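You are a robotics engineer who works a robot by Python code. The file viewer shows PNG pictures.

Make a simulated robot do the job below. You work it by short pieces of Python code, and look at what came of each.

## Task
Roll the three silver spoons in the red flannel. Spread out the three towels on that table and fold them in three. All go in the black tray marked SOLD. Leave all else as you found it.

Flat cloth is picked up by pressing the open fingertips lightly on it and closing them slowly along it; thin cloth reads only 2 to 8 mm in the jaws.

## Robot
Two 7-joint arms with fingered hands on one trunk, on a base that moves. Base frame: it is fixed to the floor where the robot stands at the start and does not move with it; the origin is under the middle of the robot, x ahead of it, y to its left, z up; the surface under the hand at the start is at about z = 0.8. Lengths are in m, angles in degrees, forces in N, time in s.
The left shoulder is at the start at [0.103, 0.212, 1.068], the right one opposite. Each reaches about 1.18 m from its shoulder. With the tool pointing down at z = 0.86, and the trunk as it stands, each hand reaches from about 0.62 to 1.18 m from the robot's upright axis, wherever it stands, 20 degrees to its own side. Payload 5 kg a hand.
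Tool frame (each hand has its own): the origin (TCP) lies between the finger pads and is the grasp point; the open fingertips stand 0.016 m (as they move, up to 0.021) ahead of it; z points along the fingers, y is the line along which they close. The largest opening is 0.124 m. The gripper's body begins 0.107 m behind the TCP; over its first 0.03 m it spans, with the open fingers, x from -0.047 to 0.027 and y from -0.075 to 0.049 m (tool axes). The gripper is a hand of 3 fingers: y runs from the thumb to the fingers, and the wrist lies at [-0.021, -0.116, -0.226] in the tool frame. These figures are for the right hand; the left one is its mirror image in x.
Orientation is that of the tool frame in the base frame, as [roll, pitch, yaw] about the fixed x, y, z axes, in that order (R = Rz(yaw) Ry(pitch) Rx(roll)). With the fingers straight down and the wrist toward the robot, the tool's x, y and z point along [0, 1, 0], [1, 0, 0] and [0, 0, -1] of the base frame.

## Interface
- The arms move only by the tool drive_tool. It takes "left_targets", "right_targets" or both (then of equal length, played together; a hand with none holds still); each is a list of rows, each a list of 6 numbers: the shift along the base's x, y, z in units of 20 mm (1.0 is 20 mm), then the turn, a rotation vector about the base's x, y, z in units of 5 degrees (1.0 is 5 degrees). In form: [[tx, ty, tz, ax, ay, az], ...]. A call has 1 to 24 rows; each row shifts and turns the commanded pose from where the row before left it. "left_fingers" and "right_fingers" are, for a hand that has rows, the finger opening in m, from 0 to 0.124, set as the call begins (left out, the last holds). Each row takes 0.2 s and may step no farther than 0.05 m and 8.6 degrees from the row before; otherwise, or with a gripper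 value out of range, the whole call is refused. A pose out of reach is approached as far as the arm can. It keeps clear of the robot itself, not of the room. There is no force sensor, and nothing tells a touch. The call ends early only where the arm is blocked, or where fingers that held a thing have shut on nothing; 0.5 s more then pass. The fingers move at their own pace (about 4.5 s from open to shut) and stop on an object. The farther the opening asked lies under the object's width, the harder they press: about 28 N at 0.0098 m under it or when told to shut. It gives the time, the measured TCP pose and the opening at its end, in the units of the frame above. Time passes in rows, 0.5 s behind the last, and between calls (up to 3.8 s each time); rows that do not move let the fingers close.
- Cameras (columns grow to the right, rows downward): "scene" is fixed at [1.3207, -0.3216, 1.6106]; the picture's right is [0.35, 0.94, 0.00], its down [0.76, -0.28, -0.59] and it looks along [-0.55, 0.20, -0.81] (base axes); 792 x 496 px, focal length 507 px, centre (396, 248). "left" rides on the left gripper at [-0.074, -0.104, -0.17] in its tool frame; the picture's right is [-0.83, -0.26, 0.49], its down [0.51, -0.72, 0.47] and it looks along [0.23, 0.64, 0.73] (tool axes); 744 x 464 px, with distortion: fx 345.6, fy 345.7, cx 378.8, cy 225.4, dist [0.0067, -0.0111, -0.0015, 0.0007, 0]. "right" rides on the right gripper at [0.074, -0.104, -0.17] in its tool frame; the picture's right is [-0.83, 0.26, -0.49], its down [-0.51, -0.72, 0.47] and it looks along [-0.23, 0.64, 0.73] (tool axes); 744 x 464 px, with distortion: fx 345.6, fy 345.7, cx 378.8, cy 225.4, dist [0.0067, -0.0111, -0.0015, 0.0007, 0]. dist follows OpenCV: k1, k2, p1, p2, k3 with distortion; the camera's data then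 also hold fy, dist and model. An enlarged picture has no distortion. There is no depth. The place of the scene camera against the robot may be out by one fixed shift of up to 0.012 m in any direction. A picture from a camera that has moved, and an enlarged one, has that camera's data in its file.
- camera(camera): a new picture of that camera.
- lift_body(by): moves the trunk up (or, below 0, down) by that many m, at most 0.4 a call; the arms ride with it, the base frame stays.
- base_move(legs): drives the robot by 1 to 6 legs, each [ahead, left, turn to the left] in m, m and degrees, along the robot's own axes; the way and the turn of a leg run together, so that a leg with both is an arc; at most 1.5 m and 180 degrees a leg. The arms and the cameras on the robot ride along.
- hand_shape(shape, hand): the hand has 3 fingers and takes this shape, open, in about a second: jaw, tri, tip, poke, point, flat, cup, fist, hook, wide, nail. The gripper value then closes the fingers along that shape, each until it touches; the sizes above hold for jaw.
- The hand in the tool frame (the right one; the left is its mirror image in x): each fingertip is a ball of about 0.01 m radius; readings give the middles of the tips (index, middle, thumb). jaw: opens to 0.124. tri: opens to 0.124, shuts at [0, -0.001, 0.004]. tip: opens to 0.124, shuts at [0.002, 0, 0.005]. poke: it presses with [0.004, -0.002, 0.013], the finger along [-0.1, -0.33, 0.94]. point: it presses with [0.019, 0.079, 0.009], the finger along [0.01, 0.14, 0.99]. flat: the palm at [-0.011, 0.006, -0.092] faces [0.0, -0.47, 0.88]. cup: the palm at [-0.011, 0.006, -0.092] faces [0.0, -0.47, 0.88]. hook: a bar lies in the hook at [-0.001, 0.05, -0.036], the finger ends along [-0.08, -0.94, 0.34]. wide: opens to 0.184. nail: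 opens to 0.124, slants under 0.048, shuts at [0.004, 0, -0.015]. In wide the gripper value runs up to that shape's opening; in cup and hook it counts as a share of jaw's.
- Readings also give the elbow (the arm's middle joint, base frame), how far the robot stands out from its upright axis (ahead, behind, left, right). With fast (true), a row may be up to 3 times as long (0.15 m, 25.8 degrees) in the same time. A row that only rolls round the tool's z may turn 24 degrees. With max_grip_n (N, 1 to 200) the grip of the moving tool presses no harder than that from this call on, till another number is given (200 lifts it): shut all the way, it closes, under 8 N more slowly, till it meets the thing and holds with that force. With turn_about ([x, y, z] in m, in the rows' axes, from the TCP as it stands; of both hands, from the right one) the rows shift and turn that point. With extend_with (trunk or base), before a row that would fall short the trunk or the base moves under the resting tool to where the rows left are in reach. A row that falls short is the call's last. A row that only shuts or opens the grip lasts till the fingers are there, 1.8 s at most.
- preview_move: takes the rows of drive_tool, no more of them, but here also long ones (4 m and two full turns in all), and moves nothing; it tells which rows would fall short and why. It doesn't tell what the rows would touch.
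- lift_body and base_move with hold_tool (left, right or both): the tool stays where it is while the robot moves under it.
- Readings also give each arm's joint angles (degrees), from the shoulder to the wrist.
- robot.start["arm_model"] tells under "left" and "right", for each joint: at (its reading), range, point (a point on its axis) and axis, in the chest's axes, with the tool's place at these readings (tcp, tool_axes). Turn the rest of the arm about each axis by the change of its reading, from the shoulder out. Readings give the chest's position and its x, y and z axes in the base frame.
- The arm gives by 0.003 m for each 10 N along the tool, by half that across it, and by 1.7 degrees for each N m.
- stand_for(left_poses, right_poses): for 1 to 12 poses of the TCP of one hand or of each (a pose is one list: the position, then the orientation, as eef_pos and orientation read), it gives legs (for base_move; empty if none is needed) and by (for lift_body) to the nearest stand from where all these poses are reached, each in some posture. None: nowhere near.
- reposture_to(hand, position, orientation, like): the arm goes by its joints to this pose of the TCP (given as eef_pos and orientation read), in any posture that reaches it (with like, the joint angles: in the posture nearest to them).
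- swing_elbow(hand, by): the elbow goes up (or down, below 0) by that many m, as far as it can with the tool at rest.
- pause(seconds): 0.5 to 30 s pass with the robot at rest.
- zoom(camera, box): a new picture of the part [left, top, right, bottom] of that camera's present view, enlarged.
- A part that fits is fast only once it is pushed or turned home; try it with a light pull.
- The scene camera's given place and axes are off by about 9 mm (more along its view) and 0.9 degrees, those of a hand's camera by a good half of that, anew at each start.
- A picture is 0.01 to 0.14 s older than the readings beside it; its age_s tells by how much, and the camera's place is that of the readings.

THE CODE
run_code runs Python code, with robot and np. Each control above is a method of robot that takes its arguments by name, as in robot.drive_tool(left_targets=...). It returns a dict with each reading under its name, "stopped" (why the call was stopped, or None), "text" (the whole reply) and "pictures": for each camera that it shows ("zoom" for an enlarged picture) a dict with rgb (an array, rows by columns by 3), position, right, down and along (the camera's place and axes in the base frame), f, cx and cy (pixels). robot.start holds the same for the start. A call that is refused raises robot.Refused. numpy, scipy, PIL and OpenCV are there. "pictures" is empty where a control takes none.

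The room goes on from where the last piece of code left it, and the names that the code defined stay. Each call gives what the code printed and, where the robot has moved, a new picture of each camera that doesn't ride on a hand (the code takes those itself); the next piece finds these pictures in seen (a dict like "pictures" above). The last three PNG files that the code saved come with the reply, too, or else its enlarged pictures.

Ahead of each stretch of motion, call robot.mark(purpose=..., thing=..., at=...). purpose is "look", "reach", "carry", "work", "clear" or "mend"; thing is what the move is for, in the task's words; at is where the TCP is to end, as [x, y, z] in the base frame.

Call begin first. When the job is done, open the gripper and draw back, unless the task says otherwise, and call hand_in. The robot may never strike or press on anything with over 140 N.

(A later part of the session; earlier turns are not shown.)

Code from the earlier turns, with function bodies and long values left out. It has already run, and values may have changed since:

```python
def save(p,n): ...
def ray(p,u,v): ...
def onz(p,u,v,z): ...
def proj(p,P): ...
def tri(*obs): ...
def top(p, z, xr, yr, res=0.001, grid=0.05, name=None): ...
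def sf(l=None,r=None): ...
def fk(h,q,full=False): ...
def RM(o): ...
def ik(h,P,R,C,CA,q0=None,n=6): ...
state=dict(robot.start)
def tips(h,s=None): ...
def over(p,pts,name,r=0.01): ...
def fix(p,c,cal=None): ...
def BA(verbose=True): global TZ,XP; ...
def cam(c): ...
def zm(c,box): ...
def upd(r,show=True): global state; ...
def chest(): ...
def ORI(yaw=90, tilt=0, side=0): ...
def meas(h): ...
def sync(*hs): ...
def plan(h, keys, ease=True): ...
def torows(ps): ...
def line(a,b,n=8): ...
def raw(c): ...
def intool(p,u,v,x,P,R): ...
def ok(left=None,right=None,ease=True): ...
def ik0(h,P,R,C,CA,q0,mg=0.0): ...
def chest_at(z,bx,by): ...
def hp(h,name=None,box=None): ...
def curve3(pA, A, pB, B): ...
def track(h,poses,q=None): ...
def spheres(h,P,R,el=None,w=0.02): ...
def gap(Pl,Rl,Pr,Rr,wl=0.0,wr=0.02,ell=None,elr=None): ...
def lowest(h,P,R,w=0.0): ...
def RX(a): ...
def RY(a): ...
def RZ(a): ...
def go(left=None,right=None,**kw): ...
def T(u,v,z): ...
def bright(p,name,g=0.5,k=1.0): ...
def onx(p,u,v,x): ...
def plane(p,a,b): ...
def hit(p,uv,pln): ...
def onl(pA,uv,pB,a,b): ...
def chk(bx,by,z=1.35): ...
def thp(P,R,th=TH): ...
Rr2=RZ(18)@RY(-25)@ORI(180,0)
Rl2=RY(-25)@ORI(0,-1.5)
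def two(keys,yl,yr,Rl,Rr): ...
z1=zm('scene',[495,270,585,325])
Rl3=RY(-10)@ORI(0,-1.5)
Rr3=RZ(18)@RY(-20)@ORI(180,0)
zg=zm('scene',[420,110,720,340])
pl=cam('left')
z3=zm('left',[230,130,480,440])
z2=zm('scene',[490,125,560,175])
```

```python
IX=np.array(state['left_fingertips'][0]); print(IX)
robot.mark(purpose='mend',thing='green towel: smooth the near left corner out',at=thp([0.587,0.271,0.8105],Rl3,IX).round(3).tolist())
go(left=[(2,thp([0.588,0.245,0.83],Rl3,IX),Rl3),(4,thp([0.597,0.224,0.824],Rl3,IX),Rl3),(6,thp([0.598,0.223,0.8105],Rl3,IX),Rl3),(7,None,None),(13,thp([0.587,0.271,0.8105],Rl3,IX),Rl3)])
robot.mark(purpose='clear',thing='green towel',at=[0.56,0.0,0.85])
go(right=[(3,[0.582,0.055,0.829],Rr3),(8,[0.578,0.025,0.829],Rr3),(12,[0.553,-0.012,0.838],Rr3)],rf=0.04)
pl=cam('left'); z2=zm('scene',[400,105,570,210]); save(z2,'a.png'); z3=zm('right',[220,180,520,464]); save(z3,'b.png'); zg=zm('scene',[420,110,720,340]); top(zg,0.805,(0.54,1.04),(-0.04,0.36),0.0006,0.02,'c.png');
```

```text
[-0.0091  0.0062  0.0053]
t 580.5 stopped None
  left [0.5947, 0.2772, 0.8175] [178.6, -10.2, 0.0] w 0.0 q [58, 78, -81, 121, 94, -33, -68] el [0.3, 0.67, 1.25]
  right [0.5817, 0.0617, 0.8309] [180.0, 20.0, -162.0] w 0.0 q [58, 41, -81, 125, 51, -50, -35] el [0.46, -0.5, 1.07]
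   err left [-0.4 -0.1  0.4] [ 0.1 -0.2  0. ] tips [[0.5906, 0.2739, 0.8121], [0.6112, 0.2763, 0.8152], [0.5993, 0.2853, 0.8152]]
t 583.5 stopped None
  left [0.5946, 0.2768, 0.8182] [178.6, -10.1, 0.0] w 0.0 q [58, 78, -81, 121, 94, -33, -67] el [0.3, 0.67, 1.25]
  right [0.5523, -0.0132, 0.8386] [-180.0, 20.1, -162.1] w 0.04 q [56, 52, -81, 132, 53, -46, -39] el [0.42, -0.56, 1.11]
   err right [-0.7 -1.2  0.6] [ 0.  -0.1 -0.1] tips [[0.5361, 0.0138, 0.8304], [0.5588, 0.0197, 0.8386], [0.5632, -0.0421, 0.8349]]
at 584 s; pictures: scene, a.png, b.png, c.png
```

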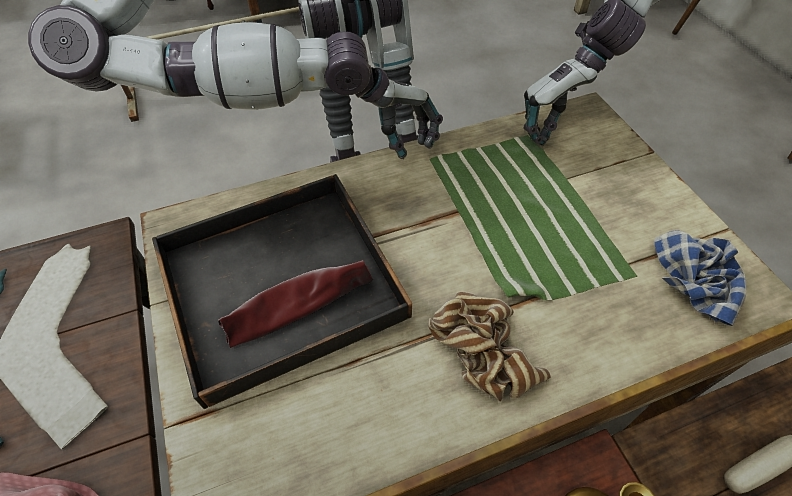

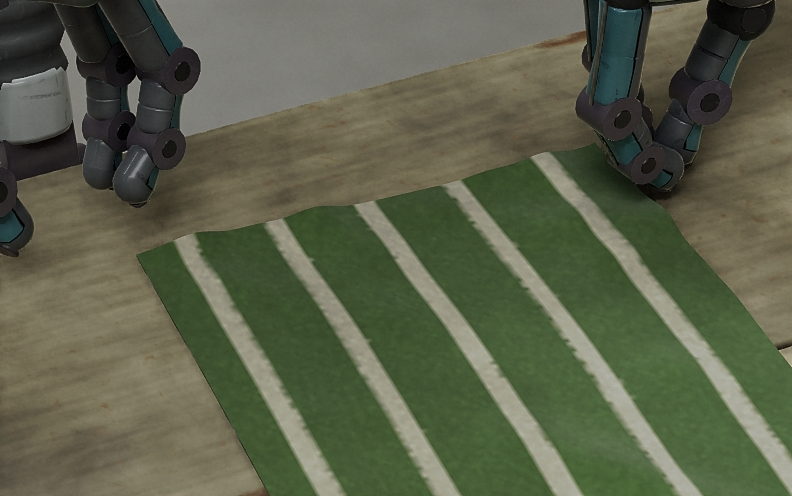

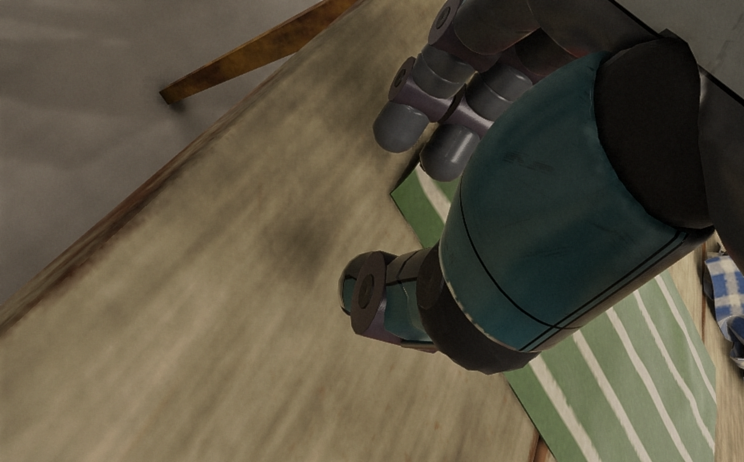

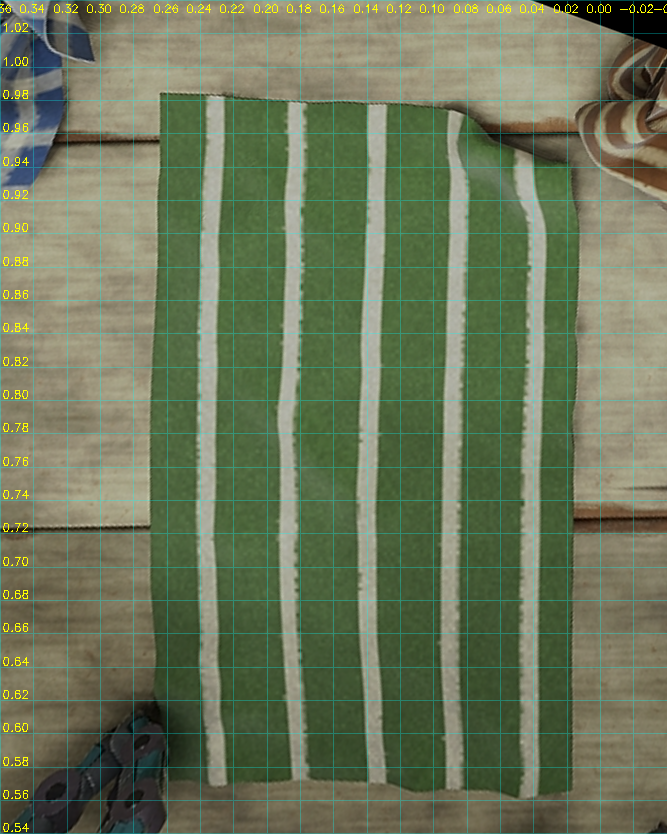

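```python
robot.mark(purpose='reach',thing='green towel far corners',at=[0.96,0.14,0.86])
go(left=[(3,[0.61,0.275,0.86],Rl3),(10,[0.82,0.25,0.90],ORI(0,-1.5)),(16,[0.958,0.233,0.865],ORI(0,-1.5))],
   right=[(3,[0.58,-0.01,0.875],Rr3),(10,[0.80,0.03,0.91],ORI(185,-1.5)),(16,[0.95,0.05,0.875],ORI(180,-1.5))],lf=0.04)
pr=cam('right'); save(pr,'a.png'); z3=zm('right',[240,200,480,420]); bright(z3,'b.png',0.7); z2=zm('left',[230,130,480,440]); bright(z2,'c.png',0.7)
```

```text
t 587.9 stopped None
  left [0.9567, 0.2326, 0.8655] [178.5, -0.1, -0.2] w 0.0392 q [79, 38, -75, 61, 112, -68, -80] el [0.56, 0.48, 1.18]
  right [0.9493, 0.0483, 0.8753] [178.6, -0.1, 179.9] w 0.04 q [77, 19, -71, 64, 95, -63, -58] el [0.62, -0.34, 1.14]
   err left [-1.3 -0.4  0.5] [-0.  -0.1 -0.2] tips [[0.9481, 0.2027, 0.8617], [0.9724, 0.2035, 0.8618], [0.9568, 0.2626, 0.8611]]
   err right [-0.7 -1.7  0.3] [-0.1  0.1 -0.1] tips [[0.9398, 0.0791, 0.8708], [0.9646, 0.0777, 0.8704], [0.9493, 0.0176, 0.8705]]
at 588 s; pictures: scene, a.png, b.png, c.png
```

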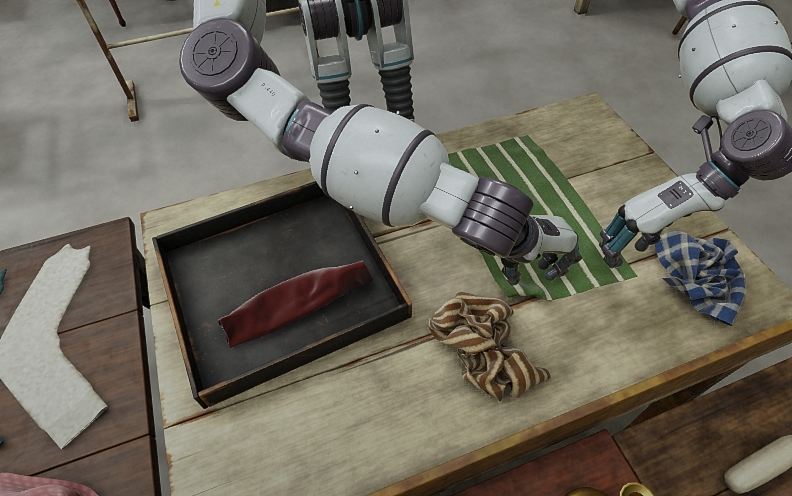

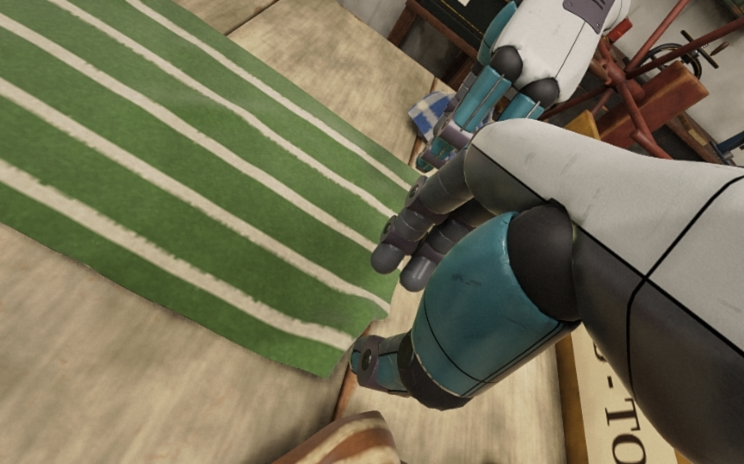

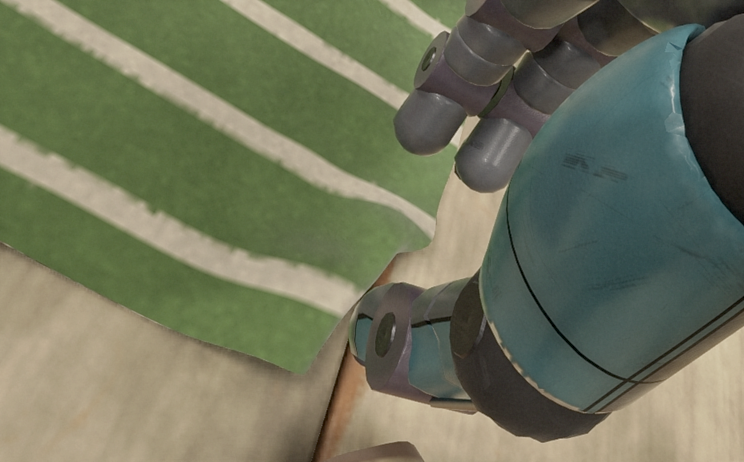

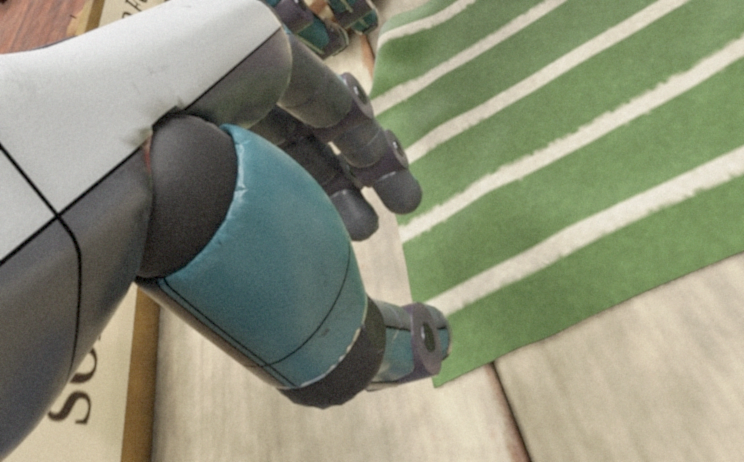

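```python
z1=zm('scene',[495,270,585,325]); bright(z1,'a.png',0.6); z4=zm('right',[290,280,410,400]); bright(z4,'b.png',0.7)
print(onz(z2,437,387,0.804), onz(z2,400,235,0.804))
```

```text
[0.98304564 0.26288017 0.804     ] [0.98005647 0.18035532 0.804     ]
at 588 s; pictures: a.png, b.png
```

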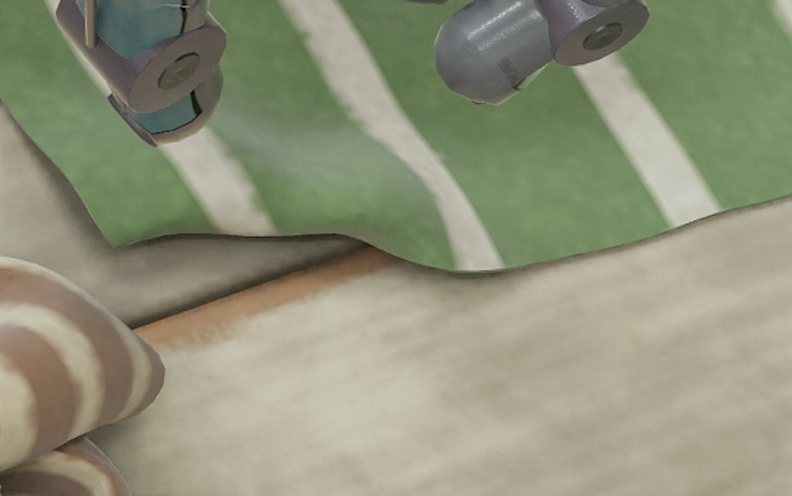

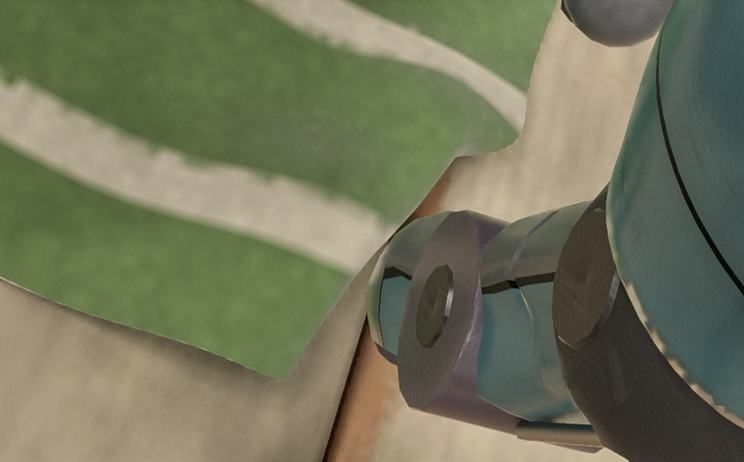

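```python
print(tri((z1,113,247),(z4,283,380)),tri((z1,245,236),(z4,372,252)),tri((z1,365,240),(z4,455,157)),tri((z1,478,270),(z4,524,115)))
print(onz(z4,0,280,0.804),onz(z4,150,337,0.804),onz(z1,0,100,0.804),onz(z1,65,178,0.804))
```

```text
(array([0.9477, 0.0145, 0.8149]), [0.0002, 0.0002]) (array([0.9552, 0.0402, 0.8164]), [0.0004, 0.0004]) (array([0.9648, 0.0628, 0.818 ]), [0.0014, 0.0014]) (array([0.9779, 0.0807, 0.8158]), [0.0004, 0.0004])
[0.89915246 0.01328028 0.804     ] [0.92626223 0.01508695 0.804     ] [0.90261949 0.01300683 0.804     ] [0.92443932 0.01715372 0.804     ]
at 588 s; pictures: none, as the robot has not moved
```

```python
RL0=ORI(0,-1.5); RR0=ORI(180,-1.5)
def pinch2(Pl,Pr,Rl=RL0,Rr=RR0,sh=0.015,n=20):
    yl=Rl[:,1]*[1,1,0]; yr=Rr[:,1]*[1,1,0]
    return go(left=[(8,np.array(Pl)+sh*yl,Rl),(10,None,None)],right=[(8,np.array(Pr)+sh*yr,Rr),(10,None,None)],lf=0.0,rf=0.0,max_grip_n=n)
Pl=[0.963,0.2295,0.8148]; Pr=[0.937,0.0505,0.8195]
robot.mark(purpose='reach',thing='green towel far corners',at=[0.95,0.14,0.817])
go(left=[(4,[0.963,0.2295,0.825],RL0),(6,Pl,RL0),(7,None,None)],right=[(4,[0.937,0.0505,0.83],RR0),(6,Pr,RR0),(7,None,None)])
z3=zm('right',[280,220,480,420]); bright(z3,'b.png',0.7); z2=zm('left',[280,220,480,420]); bright(z2,'a.png',0.7)
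```

```text
t 589.6 stopped None
  left [0.962, 0.2292, 0.8173] [178.6, -0.2, -0.1] w 0.0394 q [76, 35, -74, 55, 111, -67, -84] el [0.57, 0.46, 1.16]
  right [0.9366, 0.0488, 0.8215] [178.7, -0.1, 179.8] w 0.04 q [74, 18, -71, 62, 93, -61, -61] el [0.6, -0.33, 1.12]
   err left [-1.  -0.3  2.5] [ 0.1 -0.2 -0.1] tips [[0.9535, 0.1993, 0.8134], [0.9778, 0.2002, 0.8136], [0.9632, 0.2603, 0.8121]]
   err right [-0.4 -1.7  2. ] [-0.2  0.1 -0.2] tips [[0.9272, 0.0796, 0.8169], [0.952, 0.0782, 0.8165], [0.9366, 0.0181, 0.8168]]
at 590 s; pictures: scene, b.png, a.png
```

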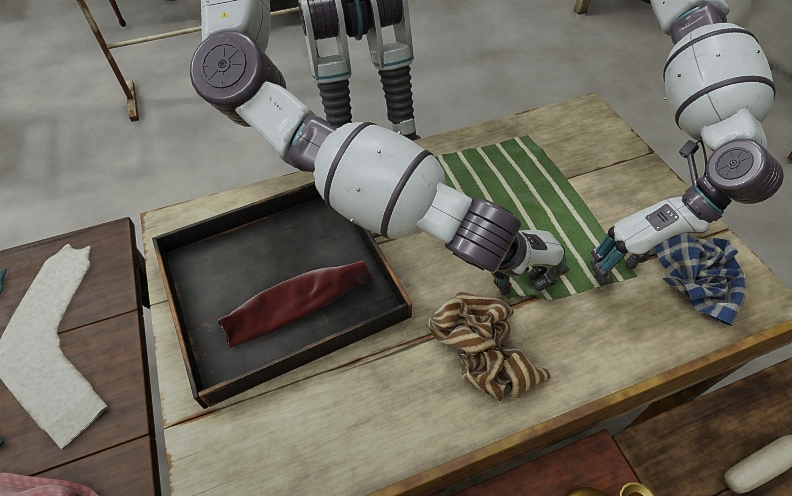

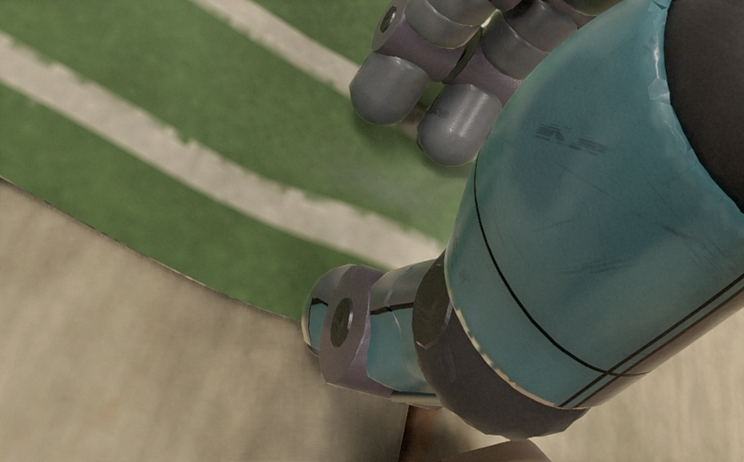

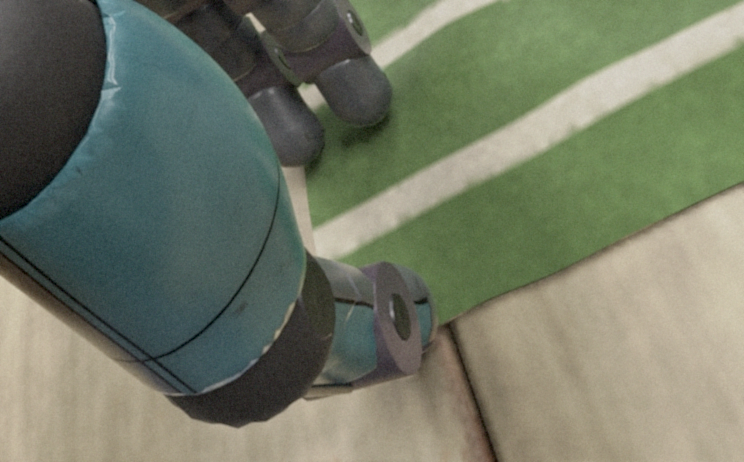

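```python
pinch2(Pl,Pr)
robot.mark(purpose='work',thing='green towel: fold the far third over',at=[0.74,0.14,0.825])
go(left=[(4,[0.935,0.2145,0.852],RY(-8)@RL0)],right=[(4,[0.915,0.0635,0.852],RY(-8)@RR0)])
z3=zm('right',[200,180,480,420]); bright(z3,'b.png',0.7); z2=zm('left',[280,180,560,420]); bright(z2,'a.png',0.7); save(zm('scene',[470,200,680,330]),'c.png')
```

```text
t 592.1 stopped None
  left [0.9622, 0.2129, 0.8175] [178.5, -0.2, -0.2] w 0.0 q [77, 34, -75, 56, 111, -66, -83] el [0.57, 0.45, 1.16]
  right [0.9368, 0.0655, 0.8229] [178.5, 0.1, 180.0] w 0.0 q [74, 17, -72, 61, 94, -60, -60] el [0.61, -0.32, 1.12]
   err left [-0.8 -1.6  2.7] [-0.  -0.2 -0.2] tips [[0.9485, 0.2092, 0.8127], [0.9767, 0.212, 0.8132], [0.9608, 0.223, 0.8136]]
   err right [-0.2  0.   3.4] [ 0.  -0.1  0. ] tips [[0.9326, 0.0724, 0.8171], [0.9525, 0.0702, 0.8174], [0.9403, 0.0544, 0.8172]]
t 593.5 stopped None
  left [0.9333, 0.2134, 0.8529] [178.5, -8.3, 0.0] w 0.0 q [75, 43, -74, 74, 106, -57, -77] el [0.53, 0.52, 1.17]
  right [0.9137, 0.0625, 0.8533] [178.5, 7.9, 180.0] w 0.0 q [74, 24, -73, 76, 86, -54, -52] el [0.59, -0.37, 1.12]
   err left [-1.7 -1.1  0.9] [-0.  -0.3 -0. ] tips [[0.9296, 0.2084, 0.8475], [0.9483, 0.2126, 0.8507], [0.9358, 0.2231, 0.8484]]
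   err right [-1.3 -1.   1.3] [0.  0.1 0. ] tips [[0.9105, 0.069, 0.847], [0.93, 0.0672, 0.85], [0.9179, 0.0514, 0.8481]]
at 594 s; pictures: scene, b.png, a.png, c.png
```

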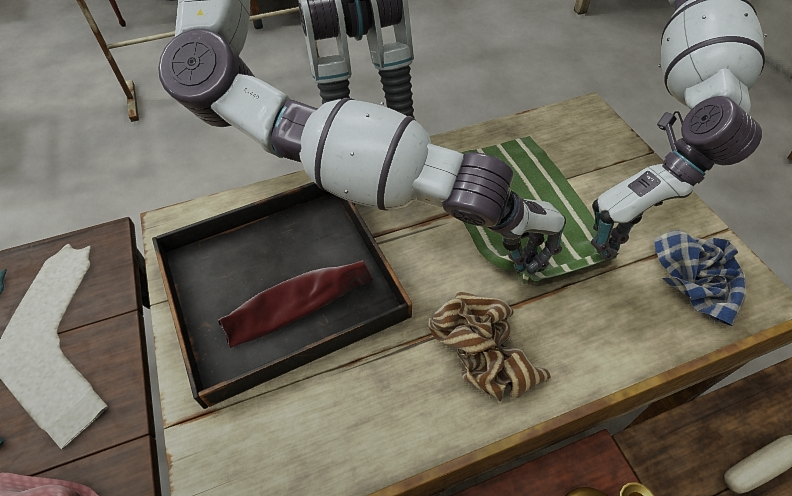

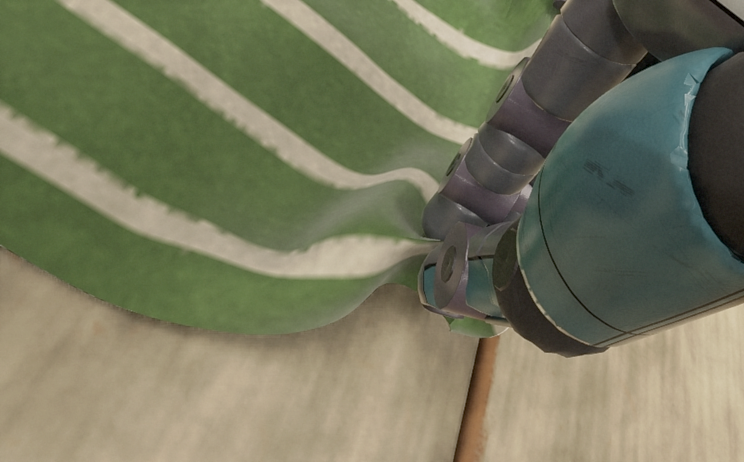

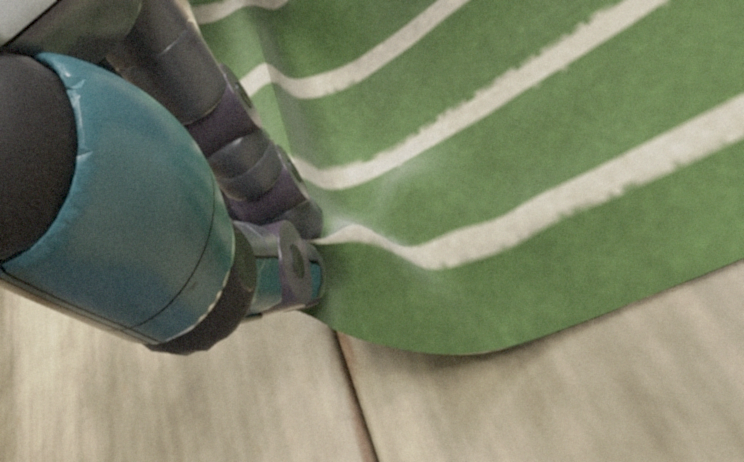

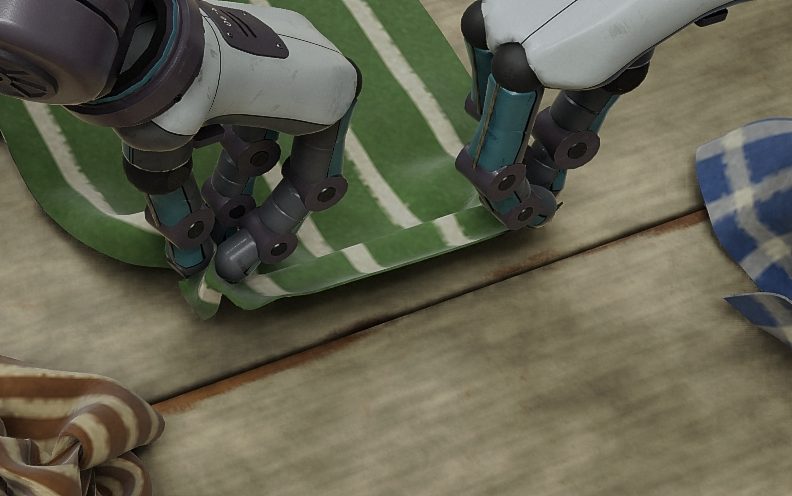

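```python
Lk=[(6,[0.86,0.2145,0.905],RY(-25)@RL0),(12,[0.785,0.2145,0.872],RY(-42)@RL0),(17,[0.735,0.2145,0.832],RY(-50)@RL0)]
Rk=[(6,[0.86,0.0635,0.89],RY(-25)@RR0),(12,[0.797,0.0635,0.865],RY(-42)@RR0),(17,[0.755,0.0635,0.835],RY(-50)@RR0)]
print(lowest('left',Lk[-1][1],Lk[-1][2]),lowest('right',Rk[-1][1],Rk[-1][2]),gap(Lk[-1][1],Lk[-1][2],Rk[-1][1],Rk[-1][2],0,0))
go(left=Lk,right=Rk)
zg=zm('scene',[420,110,660,290]); save(zg,'a.png'); top(zg,0.808,(0.54,0.94),(-0.04,0.36),0.0006,0.02,'c.png'); save(cam('right'),'b.png')
```

```text
0.811 0.814 0.011
t 597.5 stopped None
  left [0.7343, 0.2143, 0.8329] [178.6, -50.2, -0.4] w 0.0 q [37, 67, -60, 119, 30, -13, -38] el [0.3, 0.64, 1.15]
  right [0.7545, 0.0622, 0.8357] [178.5, 49.6, -179.8] w 0.0 q [49, 37, -72, 116, 8, -39, -20] el [0.43, -0.47, 1.02]
   err left [-0.7 -0.2  0.9] [ 0.1 -0.2 -0.3] tips [[0.7351, 0.2093, 0.8265], [0.7469, 0.2134, 0.8412], [0.7378, 0.2256, 0.8312]]
   err right [-0.5 -1.3  0.7] [-0.   0.4  0.2] tips [[0.7559, 0.0694, 0.8291], [0.7686, 0.0678, 0.843], [0.7601, 0.0512, 0.8339]]
at 597 s; pictures: scene, a.png, c.png, b.png
```

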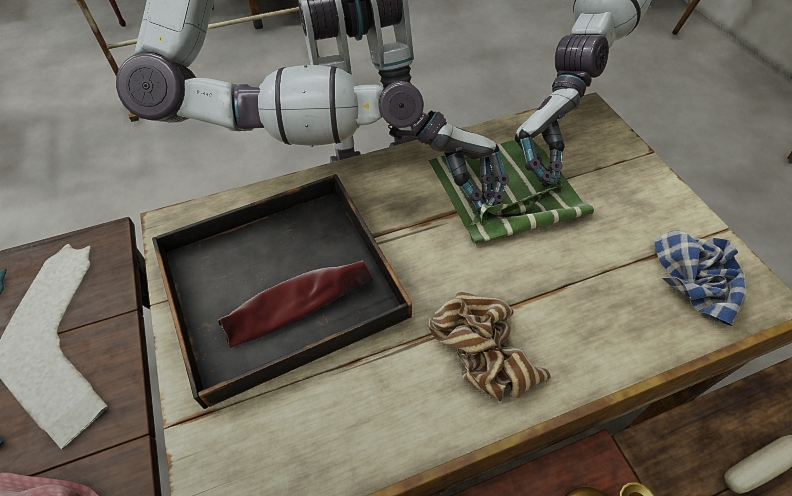

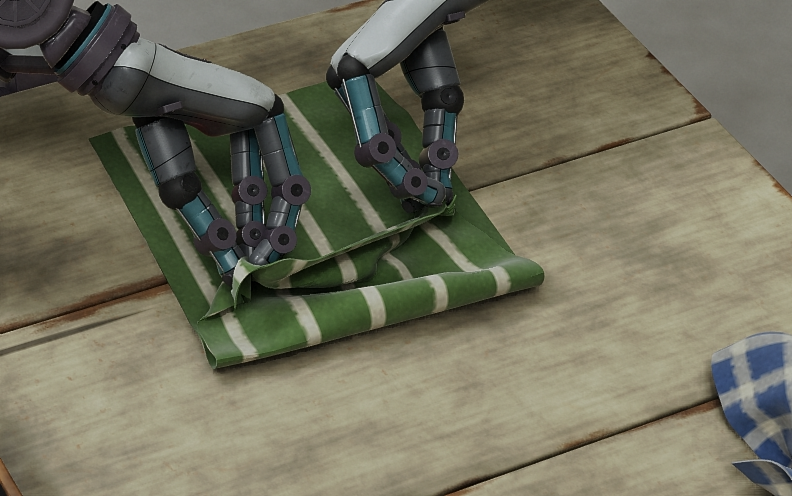

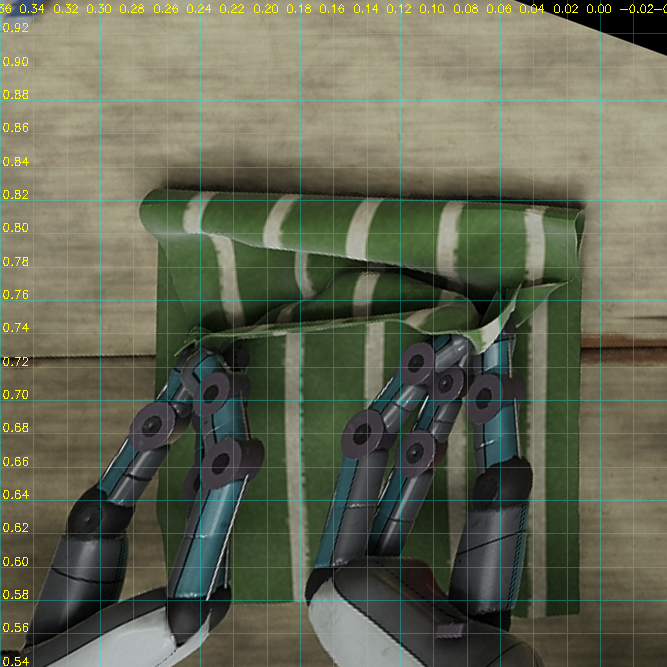

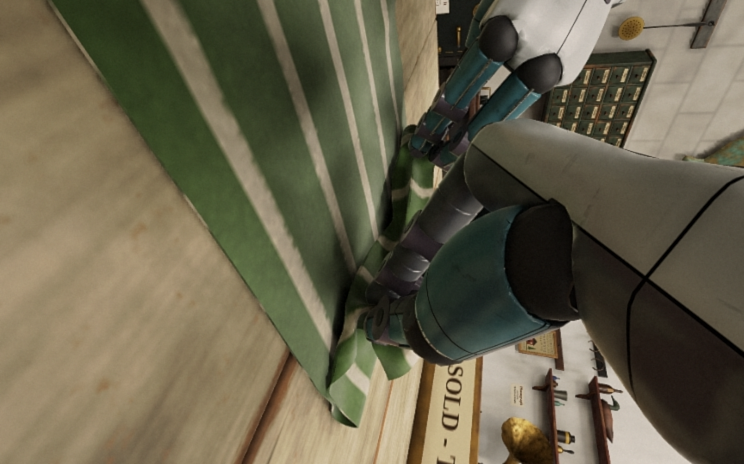

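```python
robot.mark(purpose='mend',thing='green towel: set the fold at one third',at=[0.79,0.14,0.835])
Lk=[(4,[0.78,0.2145,0.872],None),(9,[0.85,0.2145,0.888],None)]
Rk=[(4,[0.80,0.0635,0.866],None),(9,[0.865,0.0635,0.872],None)]
go(left=Lk,right=Rk)
zg=zm('scene',[440,130,680,310]); save(zg,'a.png'); top(zg,0.808,(0.54,0.94),(-0.04,0.36),0.0006,0.02,'c.png'); pr=cam('right');save(pr,'b.png')
```

```text
t 599.7 stopped None
  left [0.8497, 0.2138, 0.889] [178.4, -50.1, 0.1] w 0.0 q [64, 64, -77, 110, 55, -14, -52] el [0.39, 0.63, 1.19]
  right [0.8641, 0.0622, 0.8722] [178.1, 50.1, 179.9] w 0.0 q [61, 35, -75, 106, 21, -34, -25] el [0.5, -0.45, 1.06]
   err left [-0.3 -0.7  1. ] [-0.1 -0.1  0. ] tips [[0.8505, 0.2088, 0.8826], [0.8624, 0.213, 0.8973], [0.8531, 0.2251, 0.8873]]
   err right [-0.9 -1.3  0.2] [ 0.3 -0.1  0.2] tips [[0.8656, 0.0695, 0.8656], [0.8791, 0.0666, 0.8802], [0.8697, 0.0512, 0.8704]]
at 600 s; pictures: scene, a.png, c.png, b.png
```

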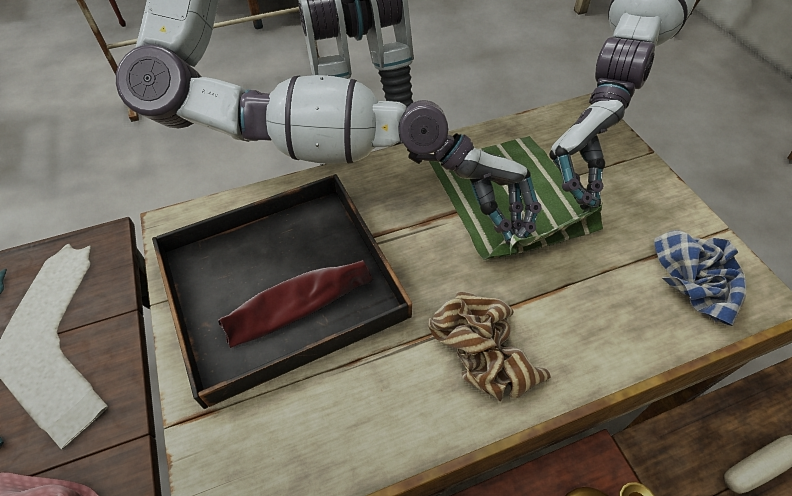

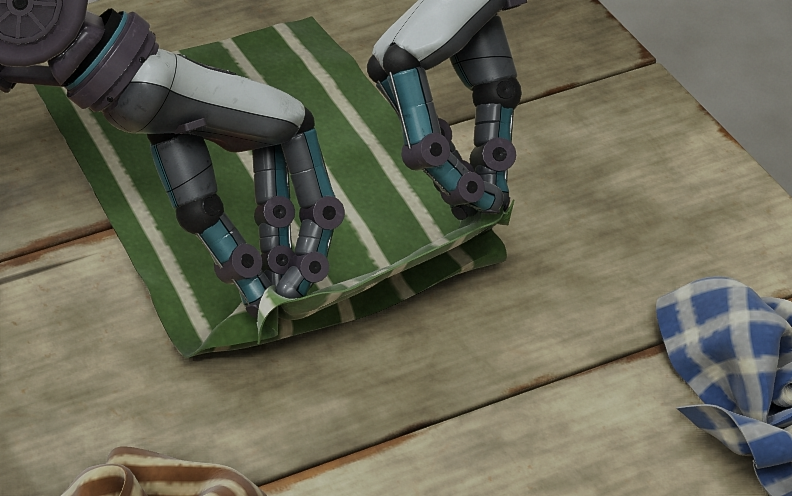

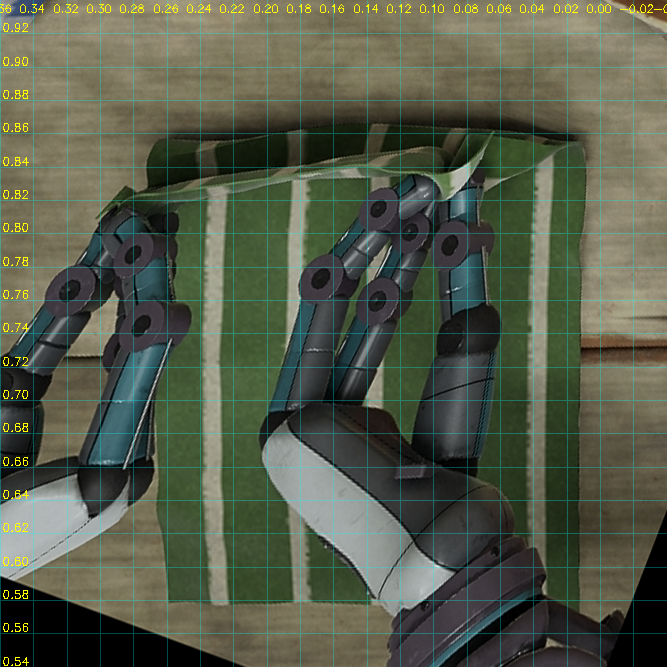

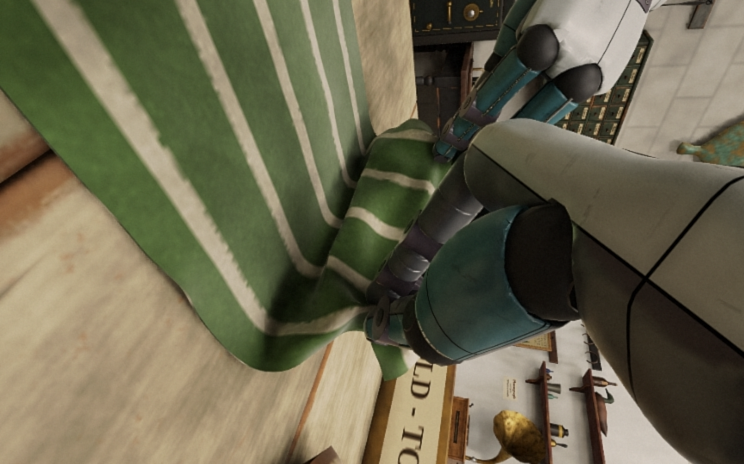

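```python
go(left=[(4,[0.812,0.2145,0.862],None),(8,[0.780,0.2145,0.833],None)],right=[(4,[0.835,0.0635,0.857],None),(8,[0.808,0.0635,0.836],None)])
zg=zm('scene',[440,130,680,310]); save(zg,'a.png'); top(zg,0.812,(0.54,0.94),(-0.04,0.36),0.0006,0.02,'c.png'); pr=cam('right');save(pr,'b.png')
```

```text
t 602.4 stopped None
  left [0.7794, 0.2138, 0.8337] [178.5, -50.2, 0.2] w 0.0 q [46, 65, -66, 114, 38, -12, -43] el [0.34, 0.63, 1.15]
  right [0.8075, 0.0628, 0.8363] [178.3, 50.2, -179.9] w 0.0 q [53, 36, -73, 110, 13, -35, -22] el [0.46, -0.46, 1.03]
   err left [-0.6 -0.7  0.7] [ 0.  -0.2  0.2] tips [[0.7803, 0.2088, 0.8273], [0.792, 0.213, 0.842], [0.7828, 0.2251, 0.832]]
   err right [-0.5 -0.7  0.3] [ 0.1 -0.2  0.3] tips [[0.809, 0.0701, 0.8297], [0.8212, 0.0677, 0.844], [0.8131, 0.0518, 0.8345]]
at 602 s; pictures: scene, a.png, c.png, b.png
```

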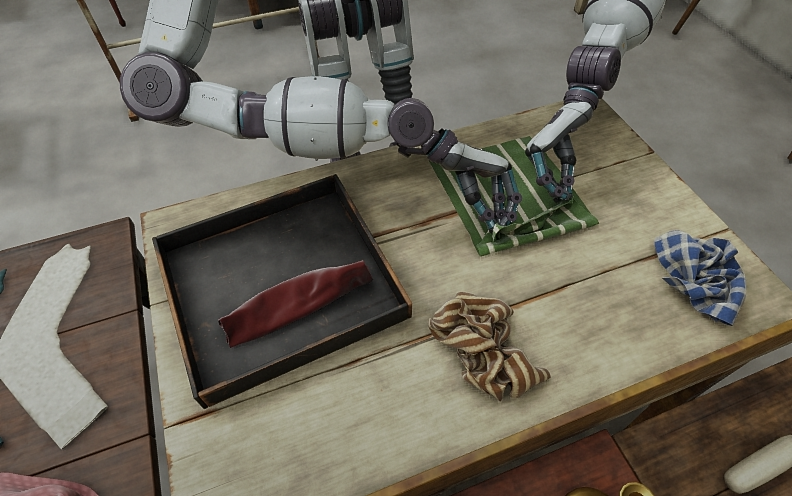

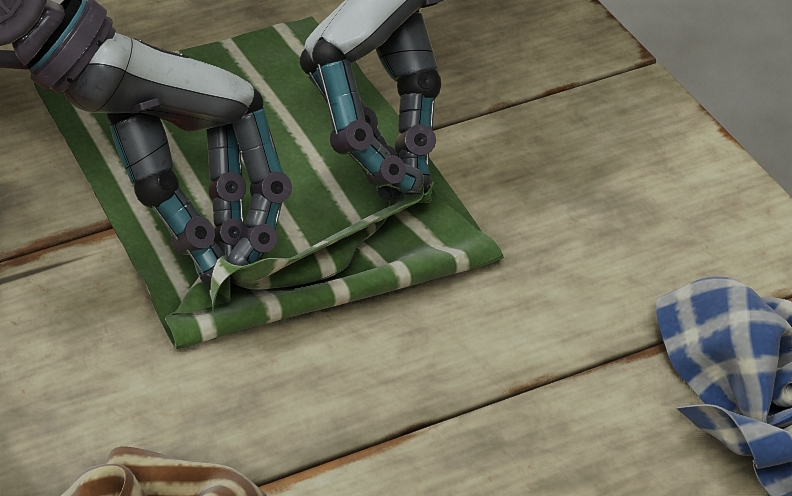

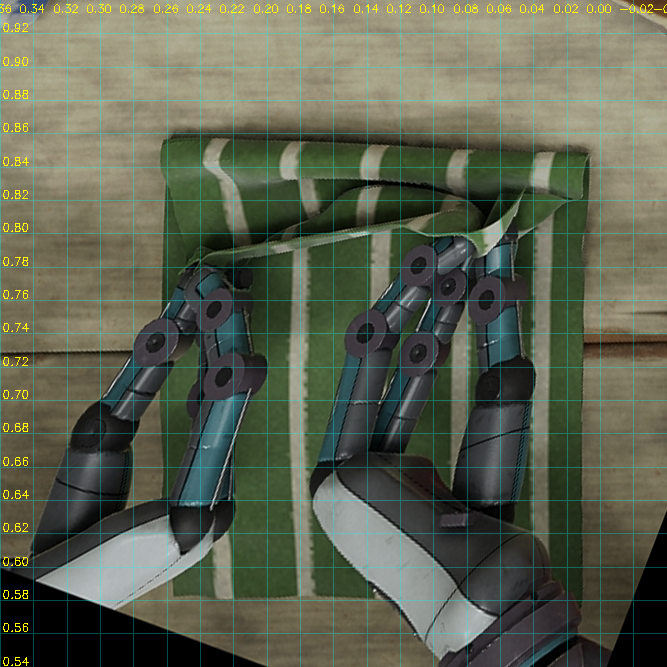

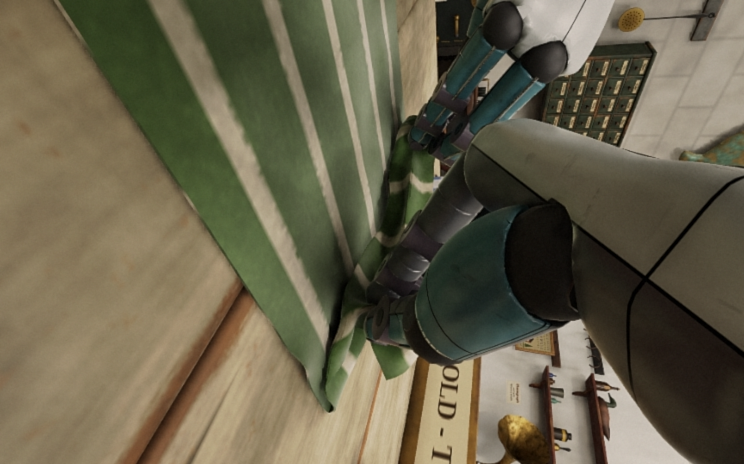

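```python
robot.mark(purpose='clear',thing='green towel first fold',at=[0.70,0.14,0.85])
go(left=[(2,[0.772,0.2155,0.833],None),(7,[0.745,0.226,0.834],None),(12,[0.69,0.232,0.85],RY(-40)@RL0)],
   right=[(2,[0.798,0.0625,0.837],None),(7,[0.762,0.052,0.838],None),(12,[0.69,0.046,0.853],RY(-40)@RR0)],lf=0.04,rf=0.04)
zg=zm('scene',[420,110,660,290]); save(zg,'a.png'); top(zg,0.808,(0.54,0.94),(-0.04,0.36),0.0006,0.02,'c.png'); pr=cam('right');save(pr,'b.png')
```

```text
t 605.3 stopped None
  left [0.6887, 0.2316, 0.8497] [178.4, -40.2, 0.1] w 0.0387 q [46, 74, -70, 124, 46, -16, -43] el [0.3, 0.67, 1.21]
  right [0.6896, 0.0448, 0.8533] [178.5, 40.0, -179.9] w 0.0403 q [50, 41, -73, 124, 18, -46, -19] el [0.43, -0.5, 1.04]
   err left [-1.3 -0.4 -0.3] [-0.1 -0.2  0. ] tips [[0.6851, 0.2018, 0.8416], [0.7039, 0.2008, 0.857], [0.6916, 0.2619, 0.846]]
   err right [-0.4 -1.2  0.3] [0.  0.  0.1] tips [[0.6851, 0.0748, 0.8447], [0.7049, 0.0746, 0.8613], [0.6926, 0.0132, 0.8505]]
at 605 s; pictures: scene, a.png, c.png, b.png
```

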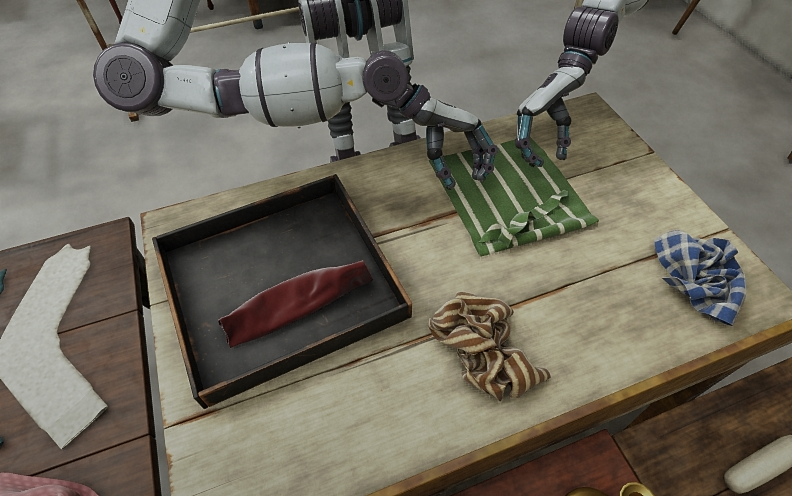

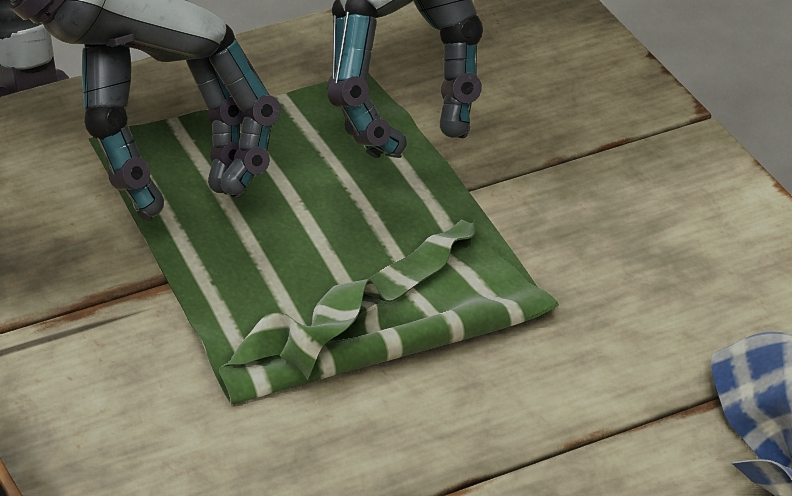

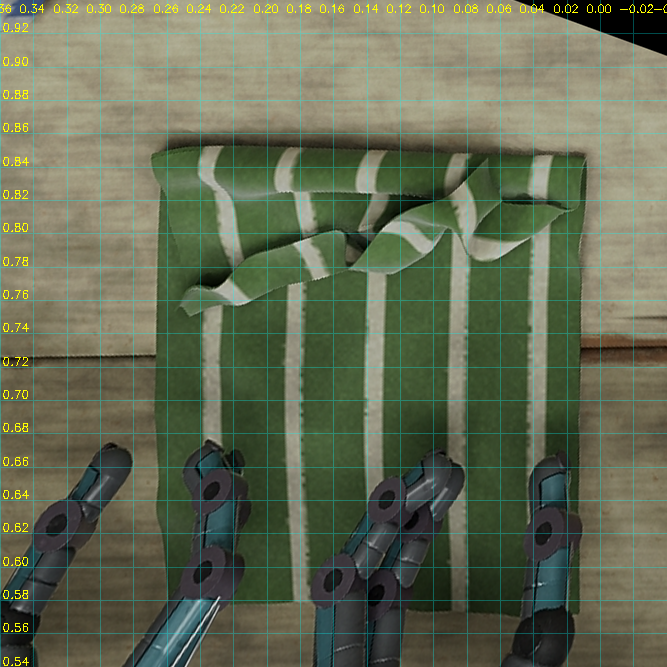

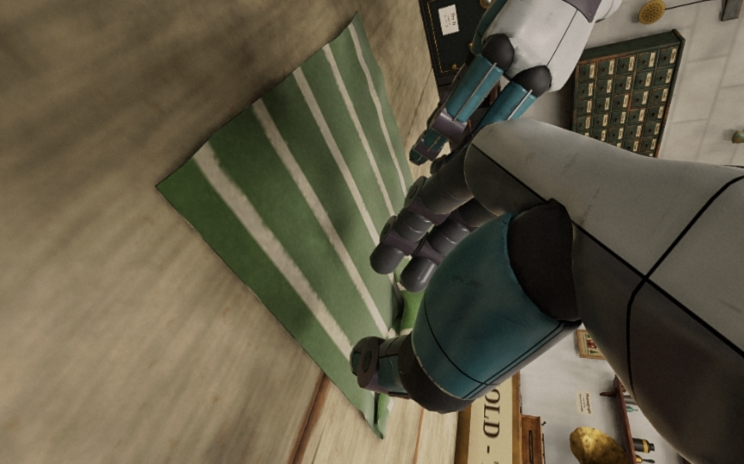

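```python
Rls=RY(-10)@RL0; Rrs=RY(-10)@RR0
robot.mark(purpose='work',thing='green towel: stroke the flap flat',at=[0.83,0.14,0.87])
go(left=[(4,[0.75,0.225,0.885],RY(-28)@RL0),(9,[0.815,0.215,0.875],Rls)],right=[(4,[0.76,0.045,0.89],RY(-28)@RR0),(9,[0.845,0.045,0.88],Rrs)])
zg=zm('scene',[465,180,615,275]); save(zg,'a.png'); zl=zm('left',[300,120,560,400]); zr=zm('right',[200,120,460,400]); save(zl,'b.png'); save(zr,'c.png')
```

```text
t 607.7 stopped None
  left [0.8142, 0.2146, 0.8756] [178.3, -10.3, -0.2] w 0.0387 q [70, 57, -74, 98, 100, -50, -66] el [0.45, 0.6, 1.19]
  right [0.8438, 0.0435, 0.8802] [178.5, 10.0, 179.8] w 0.0403 q [72, 32, -73, 93, 79, -53, -42] el [0.56, -0.43, 1.12]
   err left [-0.8 -0.4  0.6] [-0.2 -0.3 -0.2] tips [[0.8069, 0.1848, 0.8704], [0.8309, 0.1837, 0.8744], [0.8151, 0.2449, 0.8709]]
   err right [-1.2 -1.5  0.2] [ 0.  -0.  -0.2] tips [[0.8358, 0.0735, 0.875], [0.8612, 0.0732, 0.8795], [0.8448, 0.0119, 0.8763]]
at 608 s; pictures: scene, a.png, b.png, c.png
```

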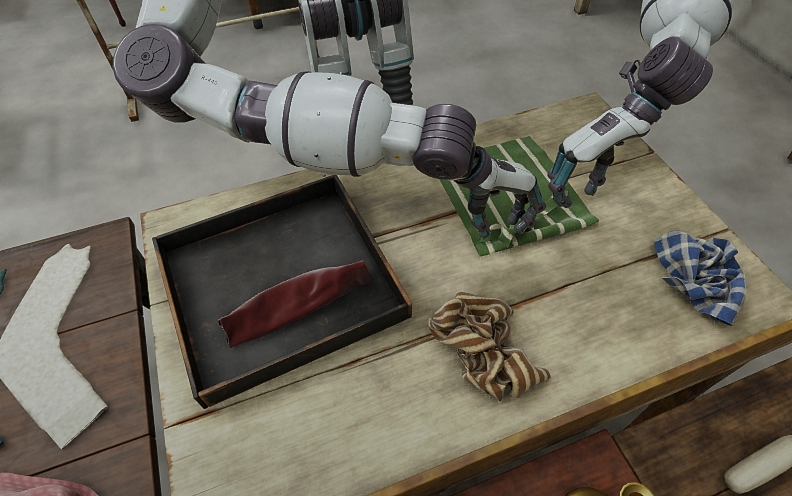

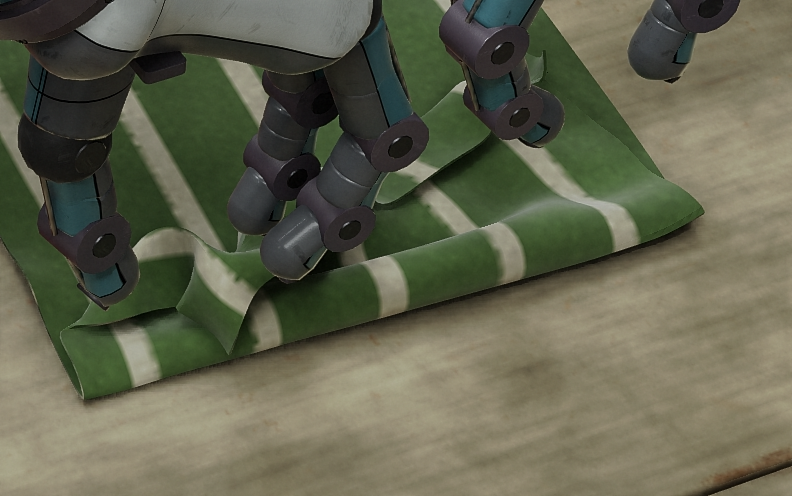

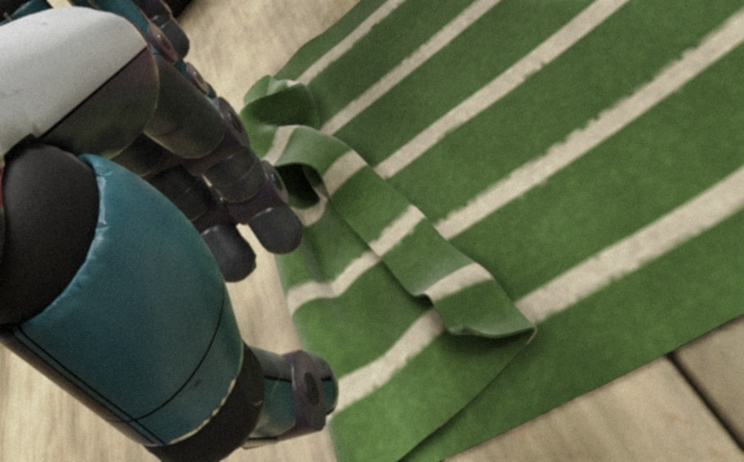

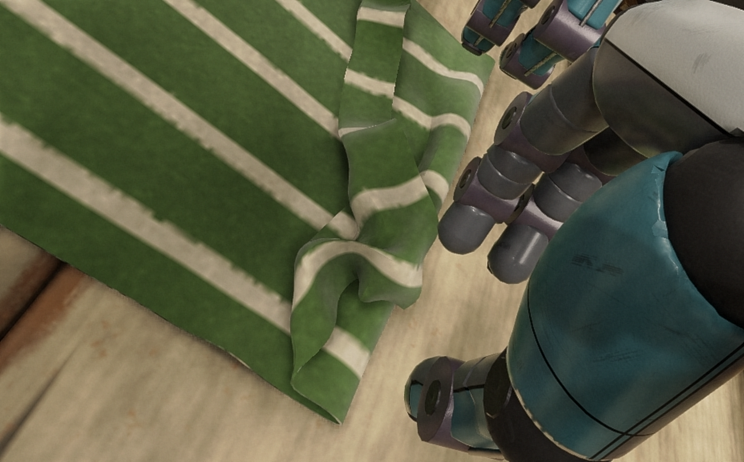

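```python
print('Rtip',tri((zg,229,355),(zr,410,307)))
print('R s5 end',tri((zg,246,308),(zr,422,275)))
print('R notch',tri((zg,177,307),(zr,358,298)))
print('R side curl',tri((zg,62,333),(zr,293,385)))
print('R crest',tri((zg,84,398),(zr,340,422)))
print('s2 end',tri((zg,425,180),(zl,375,250),(zr,393,90)))
print('s1 end',tri((zl,425,295),(zr,403,18)))
print('L tip',tri((zl,450,332),(zg,545,50)),tri((zl,533,325),(zg,545,50)))
print('s3 end',tri((zl,325,188),(zr,400,120)))
print('crest top s2',tri((zg,500,225),(zr,445,120),(zl,300,290)))
```

```text
Rtip (array([0.8535, 0.0629, 0.8207]), [0.0013, 0.0013])
R s5 end (array([0.8456, 0.0708, 0.8358]), [0.0012, 0.0012])
R notch (array([0.828 , 0.0536, 0.8211]), [0.0002, 0.0002])
R side curl (array([0.8201, 0.0119, 0.8143]), [0.0002, 0.0002])
R crest (array([0.8466, 0.0093, 0.8097]), [0.0006, 0.0006])
s2 end (array([0.7997, 0.1758, 0.812 ]), [0.0012, 0.0022, 0.0027])
s1 end (array([0.782 , 0.216 , 0.8253]), [0.0017, 0.0017])
L tip (array([0.7739, 0.2372, 0.8344]), [0.0011, 0.0011]) (array([0.7559, 0.2468, 0.8163]), [0.0052, 0.0052])
s3 end (array([0.804 , 0.1427, 0.8309]), [0.003, 0.003])
crest top s2 (array([0.836 , 0.1796, 0.8226]), [0.0031, 0.0027, 0.0014])
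at 608 s; pictures: none, as the robot has not moved
```

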